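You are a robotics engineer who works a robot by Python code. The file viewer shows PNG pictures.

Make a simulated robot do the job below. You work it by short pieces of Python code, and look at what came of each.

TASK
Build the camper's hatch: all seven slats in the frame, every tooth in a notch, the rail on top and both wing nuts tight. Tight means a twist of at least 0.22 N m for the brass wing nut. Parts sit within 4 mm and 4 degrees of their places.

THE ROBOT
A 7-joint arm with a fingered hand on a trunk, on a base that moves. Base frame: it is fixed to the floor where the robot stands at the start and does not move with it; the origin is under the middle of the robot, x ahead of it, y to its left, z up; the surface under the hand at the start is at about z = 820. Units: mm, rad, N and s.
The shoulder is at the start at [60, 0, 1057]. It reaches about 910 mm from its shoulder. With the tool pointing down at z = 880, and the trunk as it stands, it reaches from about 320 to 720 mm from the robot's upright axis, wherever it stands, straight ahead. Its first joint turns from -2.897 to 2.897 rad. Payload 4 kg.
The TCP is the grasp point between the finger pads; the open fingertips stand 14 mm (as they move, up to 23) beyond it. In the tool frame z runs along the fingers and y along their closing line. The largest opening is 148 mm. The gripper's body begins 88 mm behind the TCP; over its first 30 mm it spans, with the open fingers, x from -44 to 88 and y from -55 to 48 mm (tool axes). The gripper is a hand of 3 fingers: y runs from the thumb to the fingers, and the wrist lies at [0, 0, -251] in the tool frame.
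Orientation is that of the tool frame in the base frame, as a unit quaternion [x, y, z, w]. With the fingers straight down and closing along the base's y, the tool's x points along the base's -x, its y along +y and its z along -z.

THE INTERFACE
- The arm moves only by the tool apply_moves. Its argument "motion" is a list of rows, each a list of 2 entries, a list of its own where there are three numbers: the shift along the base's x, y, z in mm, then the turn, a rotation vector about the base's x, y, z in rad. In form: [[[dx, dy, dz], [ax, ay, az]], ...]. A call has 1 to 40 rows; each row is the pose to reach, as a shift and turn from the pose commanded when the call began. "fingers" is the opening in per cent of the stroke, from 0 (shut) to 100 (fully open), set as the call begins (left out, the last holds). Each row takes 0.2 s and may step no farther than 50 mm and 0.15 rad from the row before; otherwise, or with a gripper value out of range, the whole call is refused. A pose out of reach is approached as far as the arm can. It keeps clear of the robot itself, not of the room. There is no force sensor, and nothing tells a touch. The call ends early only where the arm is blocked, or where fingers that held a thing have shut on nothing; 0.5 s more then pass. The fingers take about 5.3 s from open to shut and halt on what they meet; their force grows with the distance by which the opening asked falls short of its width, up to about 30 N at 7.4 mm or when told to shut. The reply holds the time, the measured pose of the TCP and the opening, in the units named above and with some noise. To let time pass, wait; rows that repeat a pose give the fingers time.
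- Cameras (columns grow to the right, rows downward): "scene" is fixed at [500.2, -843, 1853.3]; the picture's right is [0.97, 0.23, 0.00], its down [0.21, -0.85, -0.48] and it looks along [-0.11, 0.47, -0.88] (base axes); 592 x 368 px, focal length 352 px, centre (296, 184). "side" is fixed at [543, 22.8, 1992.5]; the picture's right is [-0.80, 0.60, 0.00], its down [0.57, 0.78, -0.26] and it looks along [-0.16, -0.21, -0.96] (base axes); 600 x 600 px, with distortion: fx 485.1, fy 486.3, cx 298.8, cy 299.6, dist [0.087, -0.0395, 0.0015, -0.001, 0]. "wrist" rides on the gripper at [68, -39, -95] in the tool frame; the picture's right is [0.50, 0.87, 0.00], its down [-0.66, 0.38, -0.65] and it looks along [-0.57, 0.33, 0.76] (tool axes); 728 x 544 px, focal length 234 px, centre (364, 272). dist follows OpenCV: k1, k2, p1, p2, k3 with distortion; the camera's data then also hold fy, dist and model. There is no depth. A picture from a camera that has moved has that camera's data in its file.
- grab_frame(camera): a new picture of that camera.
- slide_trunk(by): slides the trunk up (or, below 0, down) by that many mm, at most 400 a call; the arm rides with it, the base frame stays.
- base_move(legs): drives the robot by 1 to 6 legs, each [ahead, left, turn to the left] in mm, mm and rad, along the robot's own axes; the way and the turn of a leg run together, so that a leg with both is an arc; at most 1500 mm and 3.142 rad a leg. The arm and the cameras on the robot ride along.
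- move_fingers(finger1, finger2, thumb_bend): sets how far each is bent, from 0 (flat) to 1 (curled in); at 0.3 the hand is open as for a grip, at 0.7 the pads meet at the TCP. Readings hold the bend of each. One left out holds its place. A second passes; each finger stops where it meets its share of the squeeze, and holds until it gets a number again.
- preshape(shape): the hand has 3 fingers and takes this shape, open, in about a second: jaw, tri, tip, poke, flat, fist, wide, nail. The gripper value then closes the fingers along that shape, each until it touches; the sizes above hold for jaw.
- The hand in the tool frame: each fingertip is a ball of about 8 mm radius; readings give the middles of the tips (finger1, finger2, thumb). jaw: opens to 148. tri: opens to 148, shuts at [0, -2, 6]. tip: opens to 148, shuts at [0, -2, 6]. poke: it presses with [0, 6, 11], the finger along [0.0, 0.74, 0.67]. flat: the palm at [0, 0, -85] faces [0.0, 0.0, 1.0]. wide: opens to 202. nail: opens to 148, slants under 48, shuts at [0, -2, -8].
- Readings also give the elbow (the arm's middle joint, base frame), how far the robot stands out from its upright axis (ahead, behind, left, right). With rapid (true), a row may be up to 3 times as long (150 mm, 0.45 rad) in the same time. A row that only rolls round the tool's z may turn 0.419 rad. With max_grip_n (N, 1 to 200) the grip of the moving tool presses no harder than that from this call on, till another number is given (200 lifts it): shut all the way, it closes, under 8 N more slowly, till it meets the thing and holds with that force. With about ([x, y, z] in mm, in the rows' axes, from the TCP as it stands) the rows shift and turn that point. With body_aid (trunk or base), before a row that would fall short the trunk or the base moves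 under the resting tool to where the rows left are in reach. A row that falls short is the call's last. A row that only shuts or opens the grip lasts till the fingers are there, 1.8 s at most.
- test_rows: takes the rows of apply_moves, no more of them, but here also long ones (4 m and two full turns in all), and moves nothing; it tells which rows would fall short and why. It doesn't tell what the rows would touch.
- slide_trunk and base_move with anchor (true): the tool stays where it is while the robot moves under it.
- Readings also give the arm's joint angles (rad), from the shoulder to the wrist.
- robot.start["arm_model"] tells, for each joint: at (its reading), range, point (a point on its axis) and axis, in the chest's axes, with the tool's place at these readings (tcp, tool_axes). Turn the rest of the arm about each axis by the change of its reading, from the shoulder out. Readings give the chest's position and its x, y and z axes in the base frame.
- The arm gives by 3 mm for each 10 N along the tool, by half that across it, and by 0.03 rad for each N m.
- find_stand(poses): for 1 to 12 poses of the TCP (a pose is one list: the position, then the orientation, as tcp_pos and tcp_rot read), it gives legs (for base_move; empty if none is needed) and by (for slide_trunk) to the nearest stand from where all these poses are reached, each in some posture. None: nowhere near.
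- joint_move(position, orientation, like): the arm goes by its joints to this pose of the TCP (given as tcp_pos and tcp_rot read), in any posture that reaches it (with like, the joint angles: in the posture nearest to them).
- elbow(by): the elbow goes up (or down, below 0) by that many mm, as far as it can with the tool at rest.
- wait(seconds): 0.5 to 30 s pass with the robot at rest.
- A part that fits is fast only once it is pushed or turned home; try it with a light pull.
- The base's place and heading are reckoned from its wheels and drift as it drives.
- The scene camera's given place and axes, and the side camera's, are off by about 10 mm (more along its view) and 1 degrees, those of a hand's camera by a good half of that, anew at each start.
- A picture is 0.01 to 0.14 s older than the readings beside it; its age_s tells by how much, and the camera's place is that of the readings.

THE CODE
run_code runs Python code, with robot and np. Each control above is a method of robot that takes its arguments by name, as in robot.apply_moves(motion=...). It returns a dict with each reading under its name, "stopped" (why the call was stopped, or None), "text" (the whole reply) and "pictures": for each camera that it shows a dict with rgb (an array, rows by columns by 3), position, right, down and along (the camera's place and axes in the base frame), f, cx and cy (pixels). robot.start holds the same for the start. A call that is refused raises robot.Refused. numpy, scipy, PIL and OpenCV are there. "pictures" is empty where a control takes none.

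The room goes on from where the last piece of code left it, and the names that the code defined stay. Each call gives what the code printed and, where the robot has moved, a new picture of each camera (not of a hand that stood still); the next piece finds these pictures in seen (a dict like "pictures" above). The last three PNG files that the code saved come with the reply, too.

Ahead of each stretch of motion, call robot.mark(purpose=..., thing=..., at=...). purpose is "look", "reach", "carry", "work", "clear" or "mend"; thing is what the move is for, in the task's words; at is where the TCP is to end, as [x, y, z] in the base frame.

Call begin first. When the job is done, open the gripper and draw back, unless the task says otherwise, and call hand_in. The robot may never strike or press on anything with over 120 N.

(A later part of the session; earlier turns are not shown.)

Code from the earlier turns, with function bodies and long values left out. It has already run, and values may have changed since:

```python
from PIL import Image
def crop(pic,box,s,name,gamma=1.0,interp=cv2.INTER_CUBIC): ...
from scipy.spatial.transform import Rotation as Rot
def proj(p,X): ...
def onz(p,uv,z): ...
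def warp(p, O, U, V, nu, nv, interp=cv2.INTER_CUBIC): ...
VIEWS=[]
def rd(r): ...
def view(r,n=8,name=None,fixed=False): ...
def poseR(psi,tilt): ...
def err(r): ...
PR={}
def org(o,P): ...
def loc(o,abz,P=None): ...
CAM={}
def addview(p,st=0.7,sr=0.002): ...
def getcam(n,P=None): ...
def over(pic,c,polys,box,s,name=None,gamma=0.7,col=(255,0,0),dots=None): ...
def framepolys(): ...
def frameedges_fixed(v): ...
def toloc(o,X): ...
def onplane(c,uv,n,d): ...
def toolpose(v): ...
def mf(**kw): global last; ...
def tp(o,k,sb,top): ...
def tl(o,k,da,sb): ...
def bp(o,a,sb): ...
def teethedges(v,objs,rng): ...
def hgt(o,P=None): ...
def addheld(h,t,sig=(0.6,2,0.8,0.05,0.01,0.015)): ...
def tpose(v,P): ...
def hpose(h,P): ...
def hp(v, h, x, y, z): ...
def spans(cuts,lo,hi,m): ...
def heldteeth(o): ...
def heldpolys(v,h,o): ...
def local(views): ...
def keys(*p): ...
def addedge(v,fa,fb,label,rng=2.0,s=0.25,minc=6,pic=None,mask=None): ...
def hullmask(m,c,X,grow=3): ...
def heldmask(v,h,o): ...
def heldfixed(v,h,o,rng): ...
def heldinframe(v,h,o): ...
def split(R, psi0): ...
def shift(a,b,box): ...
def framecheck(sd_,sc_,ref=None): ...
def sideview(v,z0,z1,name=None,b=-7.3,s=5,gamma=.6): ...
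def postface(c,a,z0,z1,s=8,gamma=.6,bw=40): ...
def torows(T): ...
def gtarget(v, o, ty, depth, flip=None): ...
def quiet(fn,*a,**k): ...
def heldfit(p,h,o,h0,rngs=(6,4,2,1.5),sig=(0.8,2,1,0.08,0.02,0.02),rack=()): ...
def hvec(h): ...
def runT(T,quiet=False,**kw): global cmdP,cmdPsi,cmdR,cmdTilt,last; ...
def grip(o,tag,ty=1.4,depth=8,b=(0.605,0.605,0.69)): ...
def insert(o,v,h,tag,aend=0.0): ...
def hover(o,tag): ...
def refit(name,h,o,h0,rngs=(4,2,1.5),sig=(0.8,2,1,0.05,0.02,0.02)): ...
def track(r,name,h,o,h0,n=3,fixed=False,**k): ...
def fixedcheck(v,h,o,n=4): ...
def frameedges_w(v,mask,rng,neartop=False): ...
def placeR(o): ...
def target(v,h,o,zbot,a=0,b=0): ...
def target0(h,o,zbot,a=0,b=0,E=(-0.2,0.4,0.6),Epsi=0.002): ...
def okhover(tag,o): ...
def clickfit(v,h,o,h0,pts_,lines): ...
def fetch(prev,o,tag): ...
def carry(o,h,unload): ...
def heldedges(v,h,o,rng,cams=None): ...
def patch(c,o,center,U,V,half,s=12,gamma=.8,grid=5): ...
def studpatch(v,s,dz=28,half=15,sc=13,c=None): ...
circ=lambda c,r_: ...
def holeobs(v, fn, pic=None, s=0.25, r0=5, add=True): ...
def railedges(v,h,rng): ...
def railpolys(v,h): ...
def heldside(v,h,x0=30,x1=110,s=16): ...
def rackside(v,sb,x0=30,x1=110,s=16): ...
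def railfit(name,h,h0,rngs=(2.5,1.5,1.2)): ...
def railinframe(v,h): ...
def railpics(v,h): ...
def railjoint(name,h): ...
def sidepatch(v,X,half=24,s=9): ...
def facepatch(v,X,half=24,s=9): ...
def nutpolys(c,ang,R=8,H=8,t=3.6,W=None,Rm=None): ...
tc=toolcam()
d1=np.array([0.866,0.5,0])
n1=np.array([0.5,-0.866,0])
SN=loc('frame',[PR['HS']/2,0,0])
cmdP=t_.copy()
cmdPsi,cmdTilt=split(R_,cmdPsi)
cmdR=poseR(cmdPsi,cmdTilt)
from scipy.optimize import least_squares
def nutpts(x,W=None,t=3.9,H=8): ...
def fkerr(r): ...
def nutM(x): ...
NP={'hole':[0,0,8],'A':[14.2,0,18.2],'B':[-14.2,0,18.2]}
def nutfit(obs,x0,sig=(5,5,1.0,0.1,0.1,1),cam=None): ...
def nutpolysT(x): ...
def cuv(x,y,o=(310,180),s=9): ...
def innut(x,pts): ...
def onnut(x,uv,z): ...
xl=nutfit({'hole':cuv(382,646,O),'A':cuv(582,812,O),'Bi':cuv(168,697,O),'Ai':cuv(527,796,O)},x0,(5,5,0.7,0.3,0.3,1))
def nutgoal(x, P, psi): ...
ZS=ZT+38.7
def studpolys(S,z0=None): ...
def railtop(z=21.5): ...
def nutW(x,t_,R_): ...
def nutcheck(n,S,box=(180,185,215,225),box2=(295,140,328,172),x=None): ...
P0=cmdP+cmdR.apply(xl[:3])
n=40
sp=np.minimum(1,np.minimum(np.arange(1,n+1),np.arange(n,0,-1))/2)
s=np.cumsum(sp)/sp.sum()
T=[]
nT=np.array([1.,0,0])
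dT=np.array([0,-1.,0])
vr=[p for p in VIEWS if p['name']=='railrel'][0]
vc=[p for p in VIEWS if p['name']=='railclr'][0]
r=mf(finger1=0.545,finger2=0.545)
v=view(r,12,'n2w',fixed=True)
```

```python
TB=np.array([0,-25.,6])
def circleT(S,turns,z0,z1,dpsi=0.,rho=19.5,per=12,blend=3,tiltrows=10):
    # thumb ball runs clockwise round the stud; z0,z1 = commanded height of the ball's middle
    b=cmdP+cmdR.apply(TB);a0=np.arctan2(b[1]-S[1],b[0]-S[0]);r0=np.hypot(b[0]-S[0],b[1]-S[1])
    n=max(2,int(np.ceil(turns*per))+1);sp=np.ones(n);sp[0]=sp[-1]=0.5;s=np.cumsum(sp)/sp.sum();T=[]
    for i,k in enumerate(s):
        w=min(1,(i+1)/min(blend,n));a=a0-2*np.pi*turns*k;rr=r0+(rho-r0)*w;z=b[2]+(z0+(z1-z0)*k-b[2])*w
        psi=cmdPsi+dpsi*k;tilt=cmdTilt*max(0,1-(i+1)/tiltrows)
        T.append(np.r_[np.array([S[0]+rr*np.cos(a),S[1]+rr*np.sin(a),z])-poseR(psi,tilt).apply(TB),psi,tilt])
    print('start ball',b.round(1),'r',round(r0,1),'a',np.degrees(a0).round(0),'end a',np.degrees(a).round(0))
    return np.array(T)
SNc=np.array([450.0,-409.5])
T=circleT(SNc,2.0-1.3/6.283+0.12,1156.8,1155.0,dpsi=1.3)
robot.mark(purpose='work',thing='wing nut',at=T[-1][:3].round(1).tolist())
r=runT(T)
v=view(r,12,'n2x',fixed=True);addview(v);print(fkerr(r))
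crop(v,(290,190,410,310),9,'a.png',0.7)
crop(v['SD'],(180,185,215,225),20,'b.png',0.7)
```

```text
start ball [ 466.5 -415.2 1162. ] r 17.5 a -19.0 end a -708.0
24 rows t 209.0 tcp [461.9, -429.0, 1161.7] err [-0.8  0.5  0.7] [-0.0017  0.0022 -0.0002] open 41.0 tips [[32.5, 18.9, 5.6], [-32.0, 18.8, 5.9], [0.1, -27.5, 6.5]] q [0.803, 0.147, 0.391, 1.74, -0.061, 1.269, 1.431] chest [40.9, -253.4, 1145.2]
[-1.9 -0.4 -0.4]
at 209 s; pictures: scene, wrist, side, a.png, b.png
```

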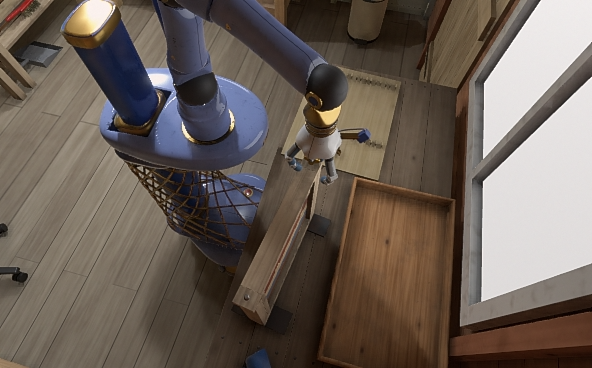

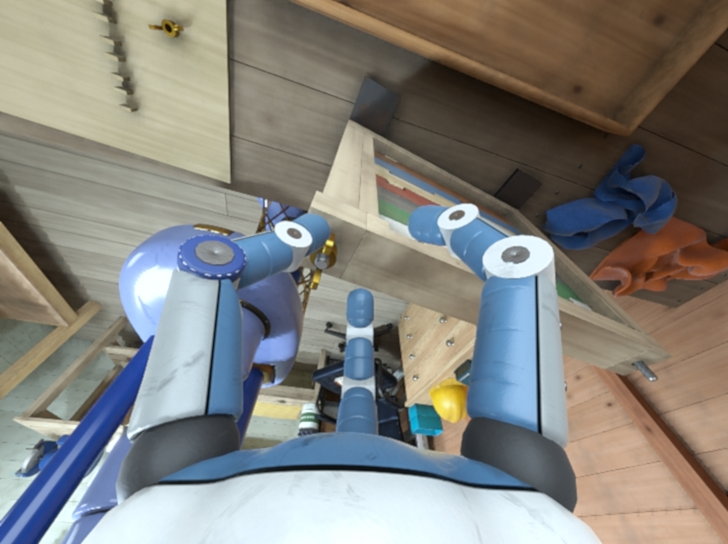

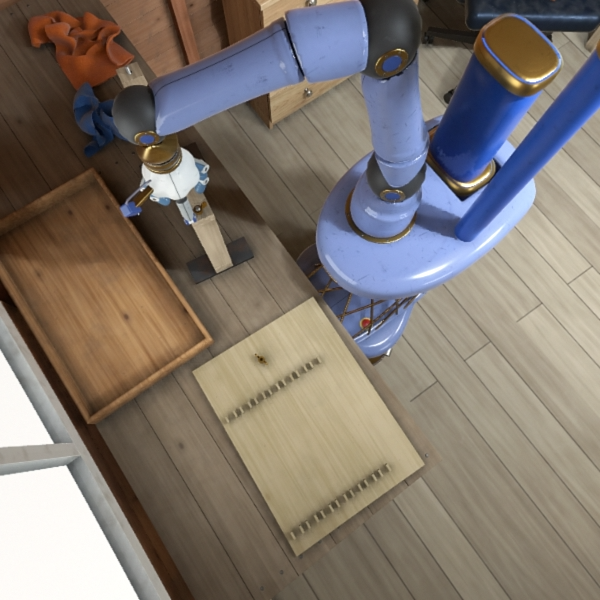

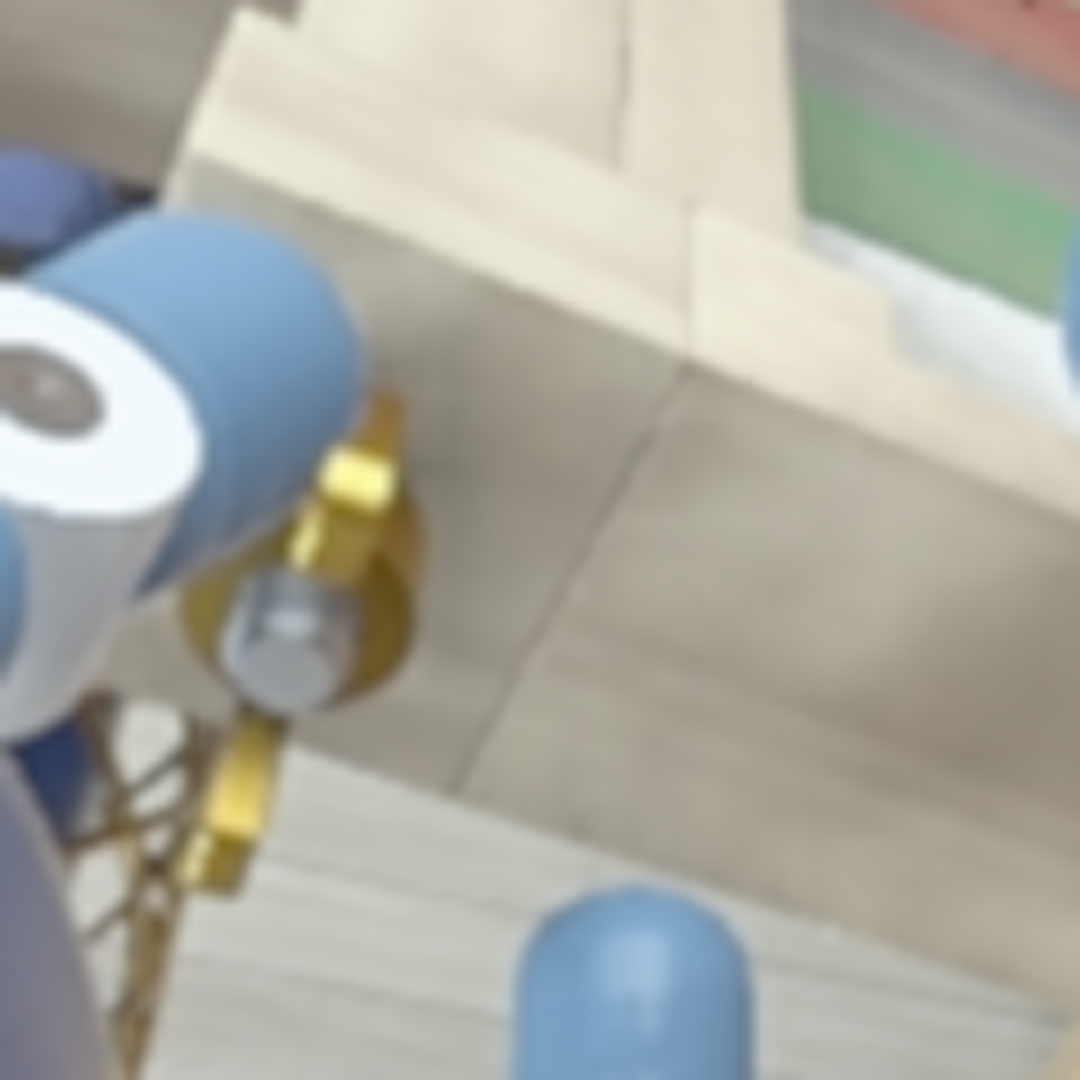

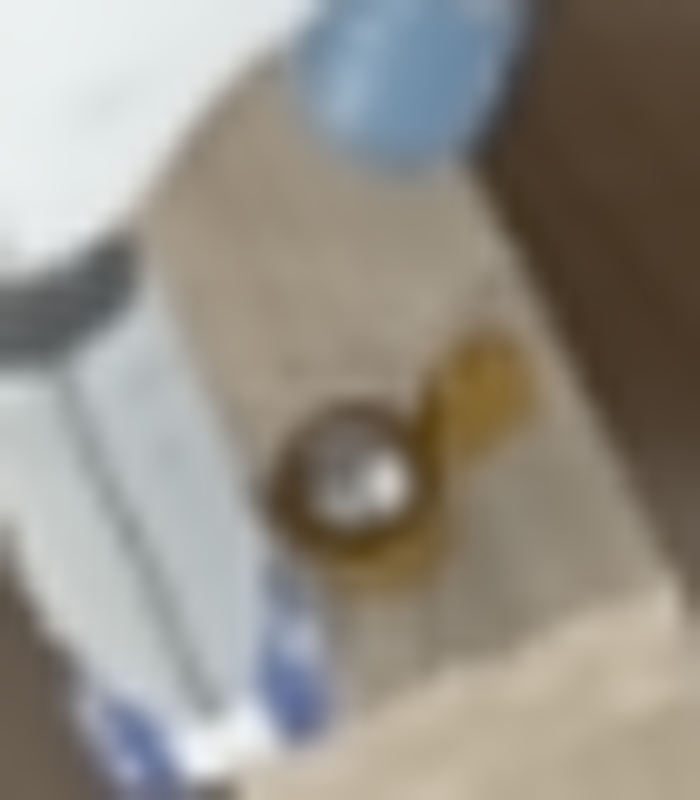

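```python
def onstud(n,tipuv,dz,ang,box,s=14,S=None,sgn=1,gamma=0.7,rail=18):
    c=getcam(n);tip=onz(c,tipuv,ZS)
    pl=nutpolys(tip-[0,0,dz],ang,t=3.9);a=np.linspace(0,2*np.pi,25)
    pl.append(np.c_[tip[0]+2.9*np.cos(a),tip[1]+2.9*np.sin(a),0*a+ZS])
    print(n,'tip',tip.round(1))
    return np.hstack([over(CAM[n],c,[],box,s,gamma=gamma),over(CAM[n],c,pl,box,s,gamma=gamma)])
def wingfit(n,tipuv,obs,ang0):
    c=getcam(n);tip=onz(c,tipuv,ZS)
    def f(x):
        M=Rot.from_rotvec([0,0,x[1]]).as_matrix()
        return np.concatenate([proj(c,M@np.array(NP[k])+tip-[0,0,x[0]])[0]-uv for k,uv in obs.items()])
    s=least_squares(f,[12,ang0]);print(n,'base below tip',s.x[0].round(2),'ang',np.degrees(s.x[1]).round(1),s.fun.round(2));return s.x
Ow=(305,205);Ox=(290,190)
tw=cuv(380,451,Ow,10);tx=cuv(288,668,Ox)
a=wingfit('n2w',tw,{'hole':cuv(398,406,Ow,10),'A':cuv(600,575,Ow,10)},3.1)
b=wingfit('n2x',tx,{'hole':cuv(300,612,Ox),'A':cuv(325,541,Ox),'B':cuv(214,864,Ox)},-0.3)
Image.fromarray(np.vstack([onstud('n2w',tw,*a,(315,220,380,272),13),onstud('n2x',tx,*b,(292,228,357,294),13)])).save('a.png')
```

```text
n2w base below tip 12.83 ang 195.0 [-0.42 -0.25  0.49  0.19]
n2x base below tip 13.58 ang -5.2 [0.04 0.32 1.19 0.1  1.32 0.21]
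n2w tip [ 450.6 -408.3 1154.8]
n2x tip [ 448.9 -409.4 1154.8]
at 209 s; pictures: a.png
```

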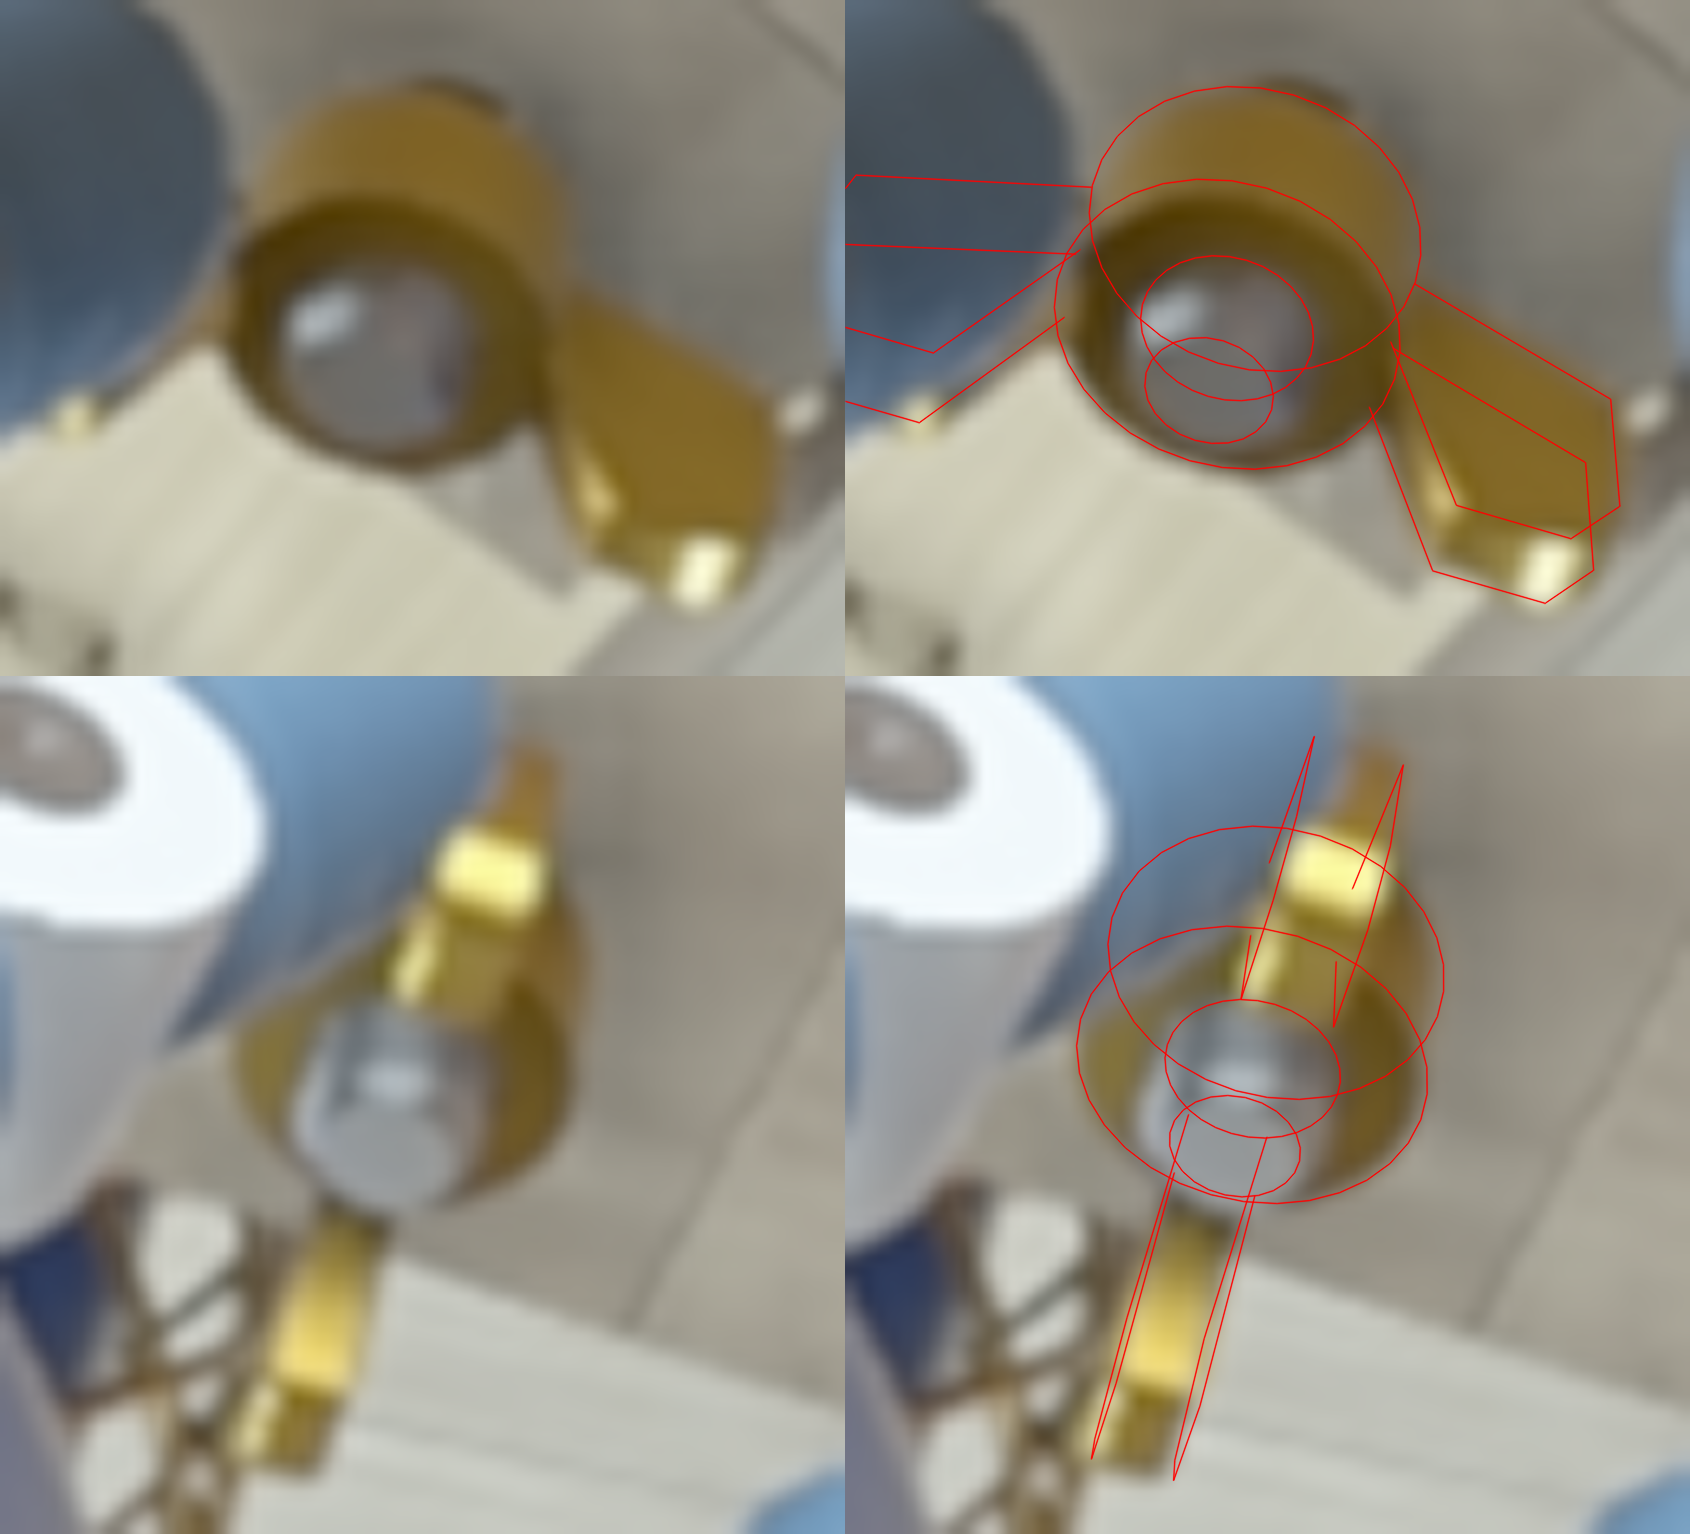

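```python
Mf=org('frame',PR)[1];ea=loc('frame',[1,0,0])-loc('frame',[0,0,0]);eb=loc('frame',[0,1,0])-loc('frame',[0,0,0])
TIPS={'n2s':np.array([333+350/26,200+722/26]),'n2w':tw,'n2x':np.array([292+391/13,228+(1156-676)/13])}
def tipcam(n,S=SN):
    c=dict(getcam(n));tip=onz(c,TIPS[n],ZS);c['position']=c['position']+np.r_[S[:2]-tip[:2],0];return c
def railrect(n,h,S=SN,half=30,s=10):
    return patch(tipcam(n,S),n,[S[0],S[1],ZS-h],eb,-ea,half,s,gamma=0.8)
Image.fromarray(np.hstack([railrect(n,18) for n in TIPS])).save('a.png')
from scipy.ndimage import gaussian_filter1d
def prof(n,h,d,e,rng,span,S=SN):
    c=tipcam(n,S);o=np.array([S[0],S[1],ZS-h])+d*rng[0]+e*span[0]
    im=warp(c,o,d/20,e/4,int((rng[1]-rng[0])*20),int((span[1]-span[0])*4));p=im.mean((0,2));return rng[0]+(np.arange(len(p))+.5)/20,p
for n,sp in(('n2s',(-15,15)),('n2w',(-12,12)),('n2x',(-15,15))):
    o=[]
    for h in(17,18,19):
        x,p=prof(n,h,ea,eb,(-25,-14),sp);o.append(x[np.argmax(gaussian_filter1d(p,8,order=2)[30:-30])+30].round(2))
    print(n,'seam',o)
```

```text
n2s seam [np.float64(-18.73), np.float64(-18.32), np.float64(-17.92)]
n2w seam [np.float64(-18.52), np.float64(-18.02), np.float64(-17.58)]
n2x seam [np.float64(-17.48), np.float64(-17.73), np.float64(-17.98)]
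at 209 s; pictures: a.png
```

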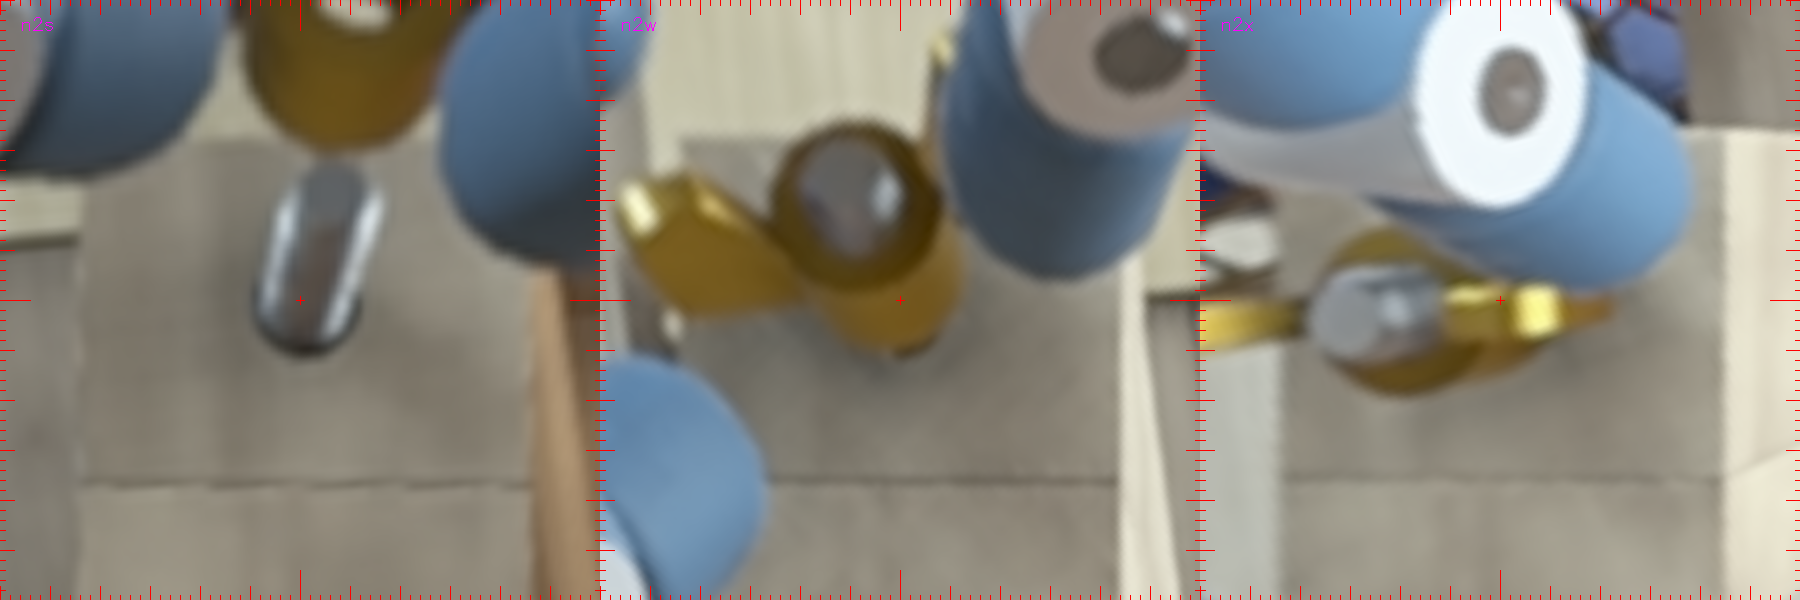

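```python
TB=np.array([0,-26.3,6])
T=circleT(SNc,1.8,1154.3,1151.6,rho=19.0)
robot.mark(purpose='work',thing='wing nut',at=T[-1][:3].round(1).tolist())
r=runT(T)
v=view(r,12,'n2y',fixed=True);addview(v);print(fkerr(r))
crop(v,(300,200,390,290),12,'a.png',0.7)
```

```text
start ball [ 469.4 -404.1 1155. ] r 20.1 a 16.0 end a -632.0
23 rows t 213.9 tcp [441.5, -416.1, 1159.3] err [-2.6 -0.2  1.7] [-0.0017  0.0022 -0.0022] open 38.5 tips [[32.5, 18.9, 5.6], [-32.0, 18.8, 5.9], [-0.3, -23.9, 6.0]] q [0.791, 0.077, 0.367, 1.824, -0.033, 1.246, 1.415] chest [40.6, -253.7, 1145.2]
[-2.1 -2.   1.5]
at 214 s; pictures: scene, wrist, side, a.png
```

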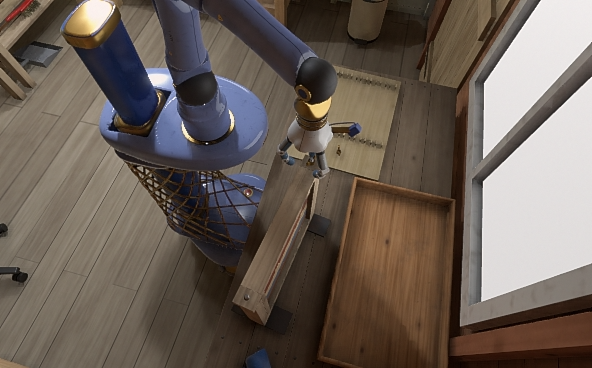

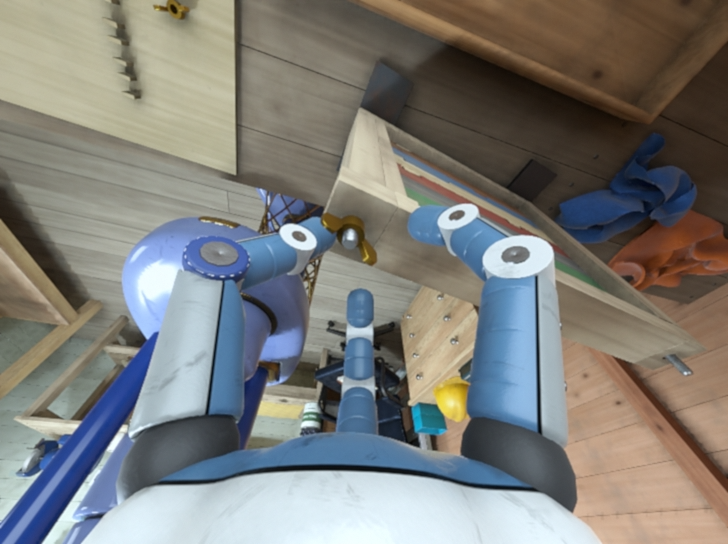

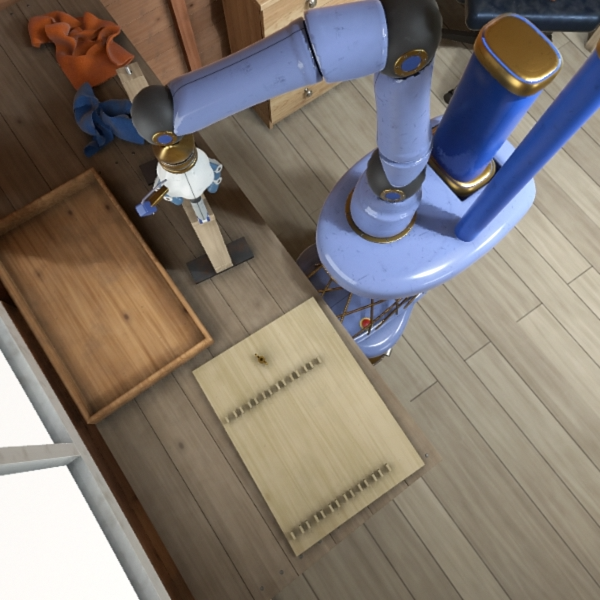

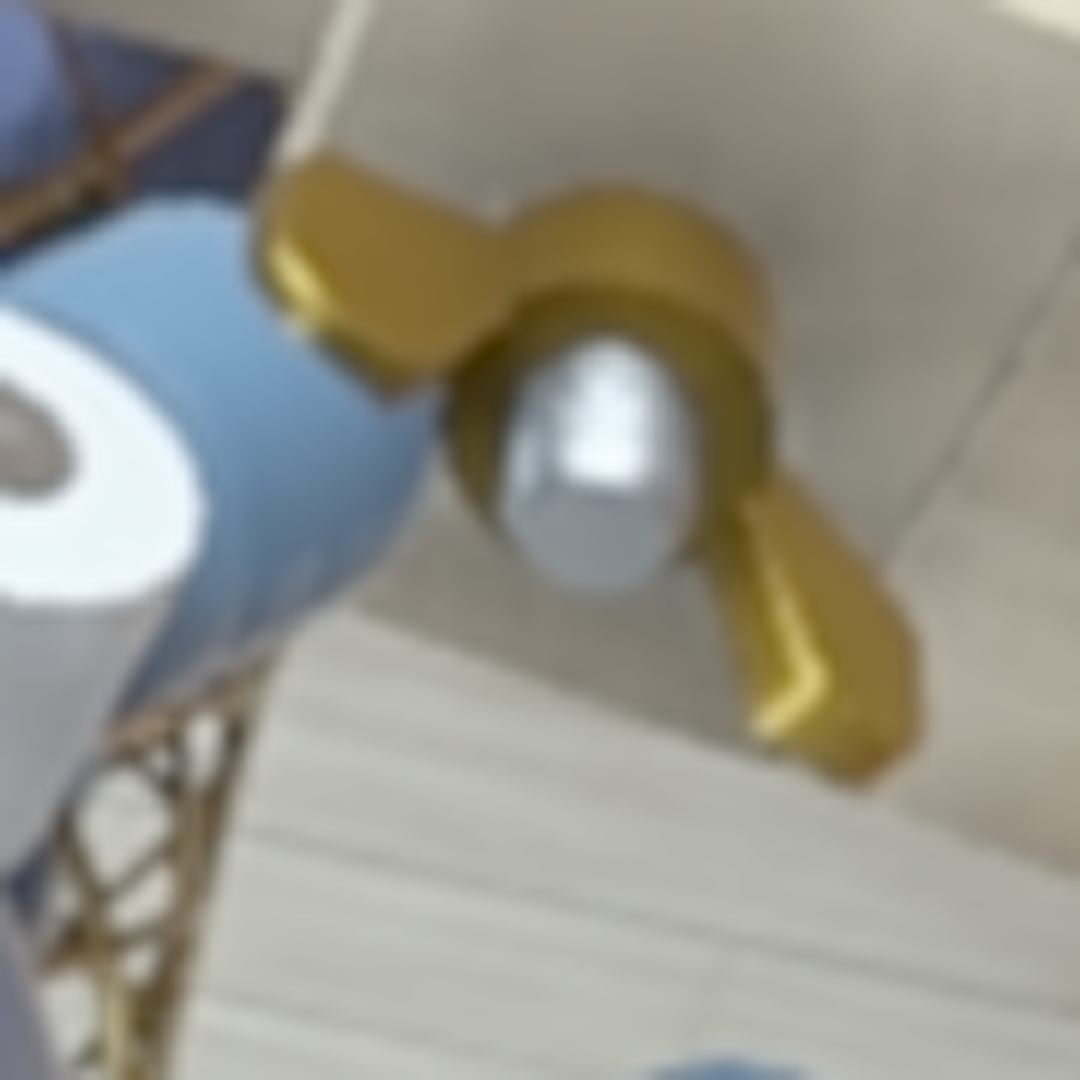

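```python
Oy=(300,200);TIPS['n2y']=cuv(598,537,Oy,12)
b=wingfit('n2y',TIPS['n2y'],{'hole':cuv(607,430,Oy,12),'A':cuv(345,345,Oy,12),'B':cuv(818,735,Oy,12)},1.0)
Image.fromarray(onstud('n2y',TIPS['n2y'],*b,(315,205,385,272),12)).save('a.png')
Image.fromarray(np.hstack([railrect(n,18) for n in ('n2x','n2y')])).save('b.png')
def thumbstate(n,ang,S=SN):
    t_,R_=tpose(n,PR);tip=onz(getcam(n),TIPS[n],ZS);b=t_+R_@np.array(CAM[n]['r']['fingertips'][2])-tip
    M=Rot.from_rotvec([0,0,ang]).as_matrix();print(n,'thumb in nut frame',(b@M).round(1),'tcp by picture minus cmd',(t_+np.r_[S[:2]-tip[:2],0]-CAM[n]['cmd'][0]).round(1))
thumbstate('n2y',b[1]);thumbstate('n2x',np.radians(-5.2))
```

```text
n2y base below tip 17.02 ang 59.5 [ 0.18 -0.3   0.13  0.08  0.22  0.23]
n2y tip [ 447.7 -408.6 1154.8]
n2y thumb in nut frame [13.3  8.3 -1.6] tcp by picture minus cmd [-0.9 -1.5  1.7]
n2x thumb in nut frame [19.9  8.9  0.3] tcp by picture minus cmd [0.3 0.1 0.7]
at 214 s; pictures: a.png, b.png
```

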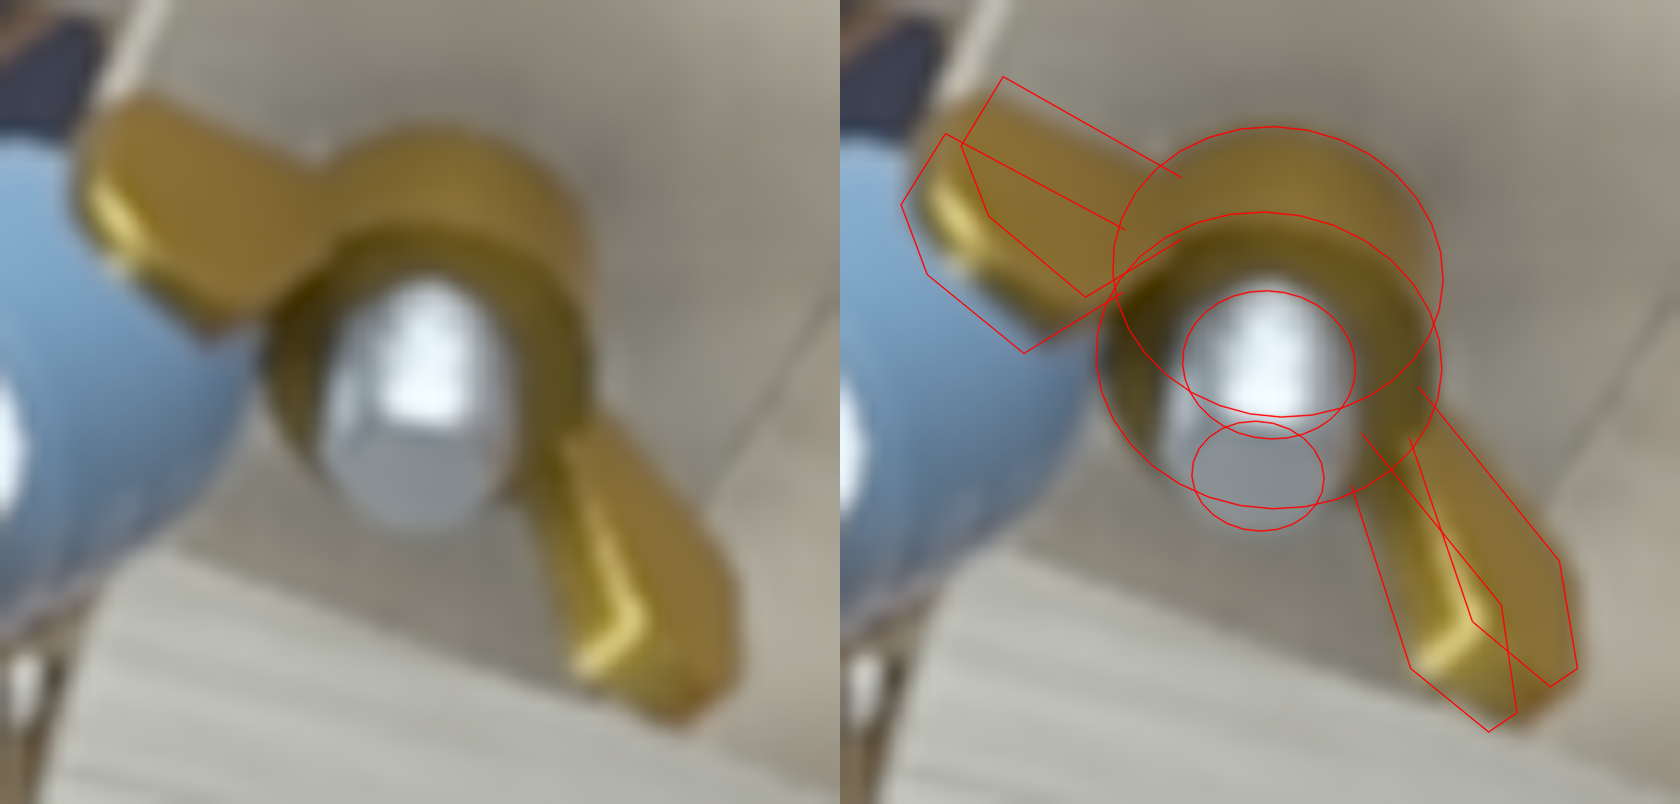

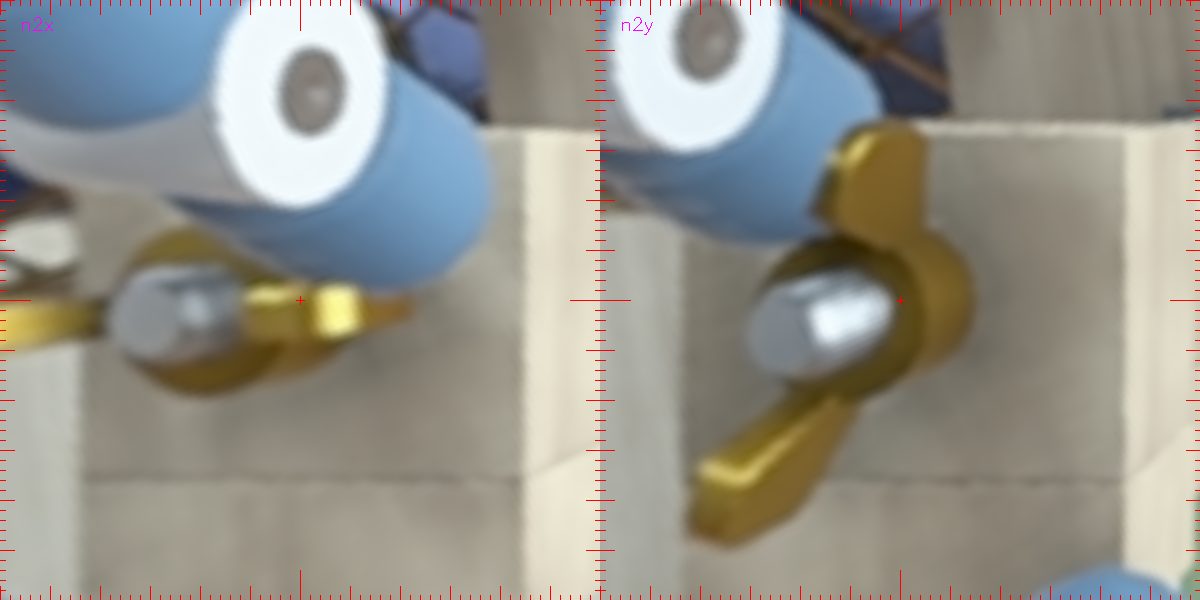

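```python
TB=np.array([0,-25.3,6])
def lag(r,S):
    t_,R_=rd(r);e=0.5*(t_-cmdP+fkerr(r)+[0.6,0,0]);b=cmdP+cmdR.apply(TB);a=np.arctan2(b[1]-S[1],b[0]-S[0])
    f=R_.apply(np.array(r['fingertips'][2])-TB);tg=np.array([np.sin(a),-np.cos(a),0]);rd_=np.array([np.cos(a),np.sin(a),0])
    print('t',r['time'],'a',np.degrees(a).round(0),'arm lag',(-e@tg).round(1),'rad',(e@rd_).round(1),'z',e[2].round(1),'| thumb lag',(-f@tg).round(1),'rad',(f@rd_).round(1),'z',f[2].round(1),'| rot',err(r)[1])
    return -(e+f)@tg
robot.mark(purpose='work',thing='wing nut',at=[443,-434,1156])
r=runT(circleT(SNc,0.35,1150.5,1150.2,rho=19.0),quiet=True,max_grip_n=30);d=lag(r,SNc);tot=0.35
while d<3.5 and tot<1.3:
    r=runT(circleT(SNc,0.1,1150.0,1150.0,rho=19.0,per=10),quiet=True);d=lag(r,SNc);tot+=0.1
print(tot)
v=view(r,12,'n2z',fixed=True);addview(v);print(fkerr(r))
crop(v,(270,180,390,300),9,'a.png',0.7)
```

```text
start ball [ 450.5 -391.5 1151.6] r 18.0 a 88.0 end a -38.0
t 215.5 a -38.0 arm lag -0.1 rad -0.5 z 1.5 | thumb lag 1.9 rad -0.3 z -1.0 | rot [-0.004   0.0005 -0.0025]
start ball [ 465.  -421.1 1150.2] r 19.0 a -38.0 end a -74.0
t 216.2 a -74.0 arm lag -1.0 rad 0.8 z 2.3 | thumb lag 1.4 rad -1.4 z -1.0 | rot [-0.0042 -0.0015 -0.0044]
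start ball [ 455.3 -427.7 1150. ] r 19.0 a -74.0 end a -110.0
t 216.9 a -110.0 arm lag 0.9 rad 1.8 z 2.0 | thumb lag 0.2 rad 0.4 z 0.3 | rot [-0.006   0.0008 -0.0084]
start ball [ 443.6 -427.4 1150. ] r 19.0 a -110.0 end a -146.0
t 217.6 a -146.0 arm lag 1.4 rad 2.0 z 1.8 | thumb lag 1.3 rad 1.0 z 1.1 | rot [-0.0079  0.001  -0.0084]
start ball [ 434.3 -420.2 1150. ] r 19.0 a -146.0 end a -182.0
t 218.4 a 178.0 arm lag 3.3 rad 1.3 z 1.8 | thumb lag 4.1 rad 1.5 z 1.0 | rot [-0.0057  0.0028 -0.0064]
0.7499999999999999
[-1.4 -3.3  1.7]
at 218 s; pictures: scene, wrist, side, a.png
```

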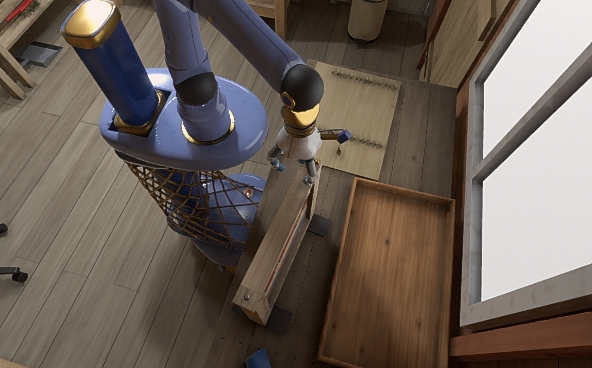

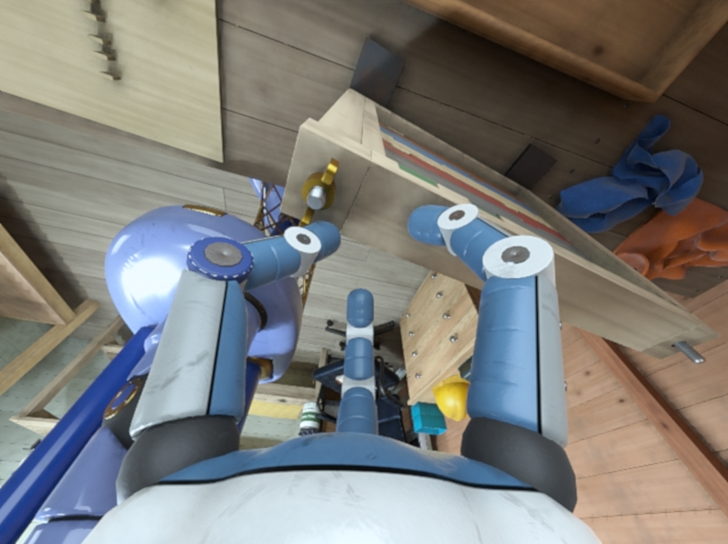

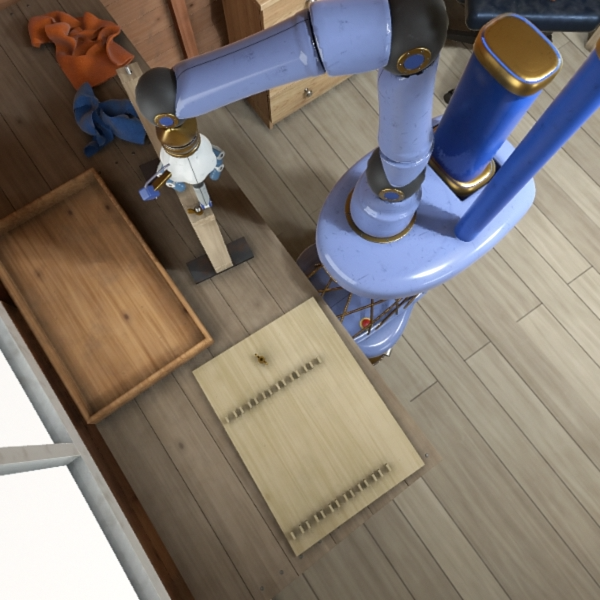

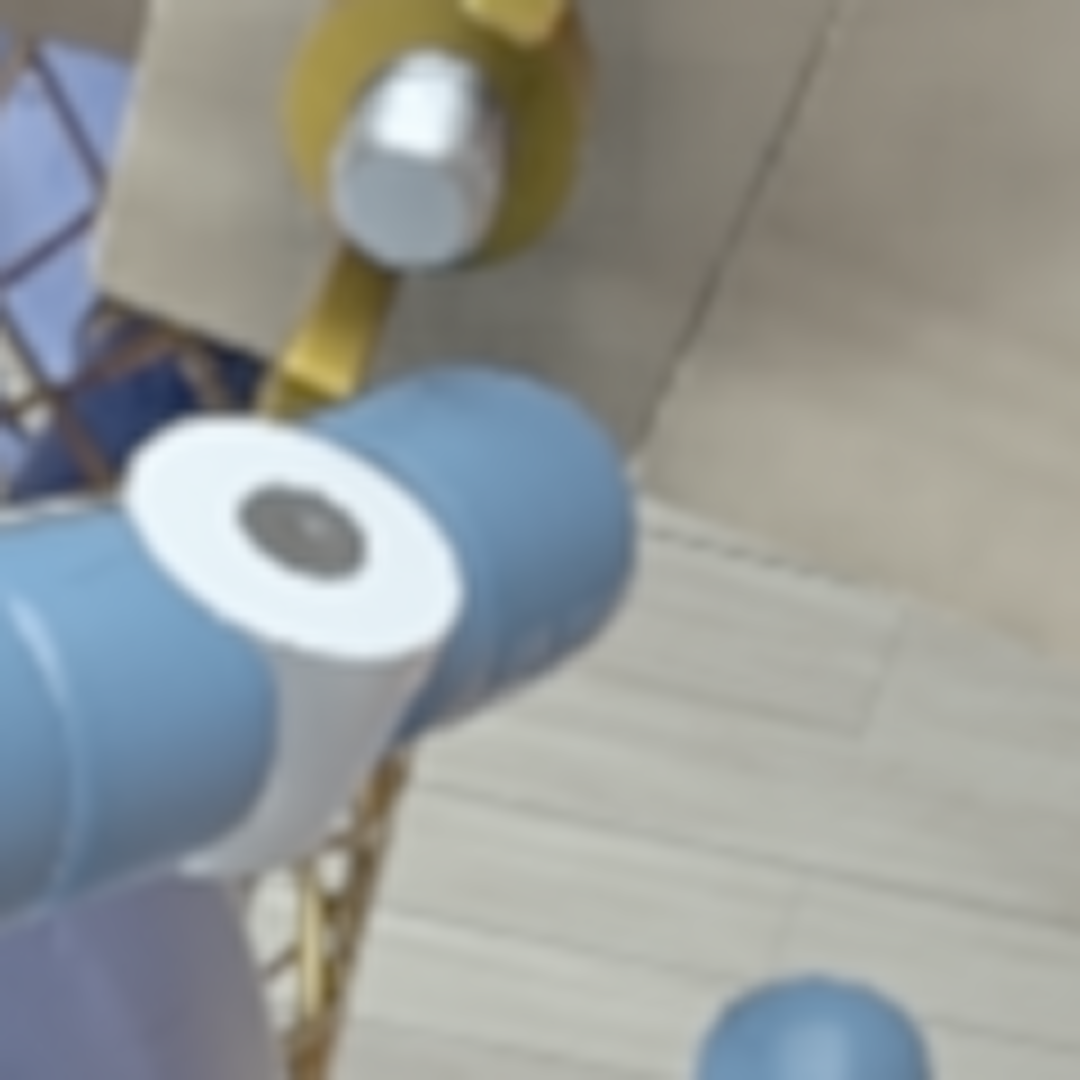

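```python
Oz=(270,180);TIPS['n2z']=cuv(407,213,Oz)
crop(v,(280,145,360,245),11,'b.png',0.7)
b=wingfit('n2z',TIPS['n2z'],{'hole':cuv(434,122,Oz),'Bi':cuv(312,386,Oz)},0.0)
Image.fromarray(onstud('n2z',TIPS['n2z'],*b,(280,145,360,245),10)).save('a.png')
thumbstate('n2z',b[1]);print(r['text'])
```

```text
n2z base below tip 17.88 ang -18.2 [ 0.34  1.28  0.41 -0.77]
n2z tip [ 447.5 -408.8 1154.8]
n2z thumb in nut frame [-16.7 -13.3  -1.9] tcp by picture minus cmd [-0.1 -4.4  2. ]
time: 218.4
tcp_pos: [422.5, -436.6, 1158.0]
tcp_rot: [0.991, -0.132, -0.001, 0.003]
opening: 36.0
shape: fingers
bend: [0.54, 0.54, 0.62]
fingertips: [[32.5, 18.9, 5.6], [-32.0, 18.8, 5.9], [-0.5, -21.0, 5.0]]
joint angles: [0.824, 0.052, 0.323, 1.855, -0.021, 1.236, 1.339]
elbow: [144.9, -284.7, 1481.3]
joints allow a turn about the tool's z of: [1.571, -4.363]
trunk travel left (down, up): [-581.0, 9.0]
robot x, y, heading: [43.2, -254.5, -0.003]
stands out: [487.0, 315.0, 314.0, 314.0]
chest position: [40.7, -253.2, 1145.3]
chest axes: [[1.0, -0.0016, 0.0001], [0.0016, 1.0, 0.0005], [-0.0001, -0.0005, 1.0]]
at 218 s; pictures: b.png, a.png
```

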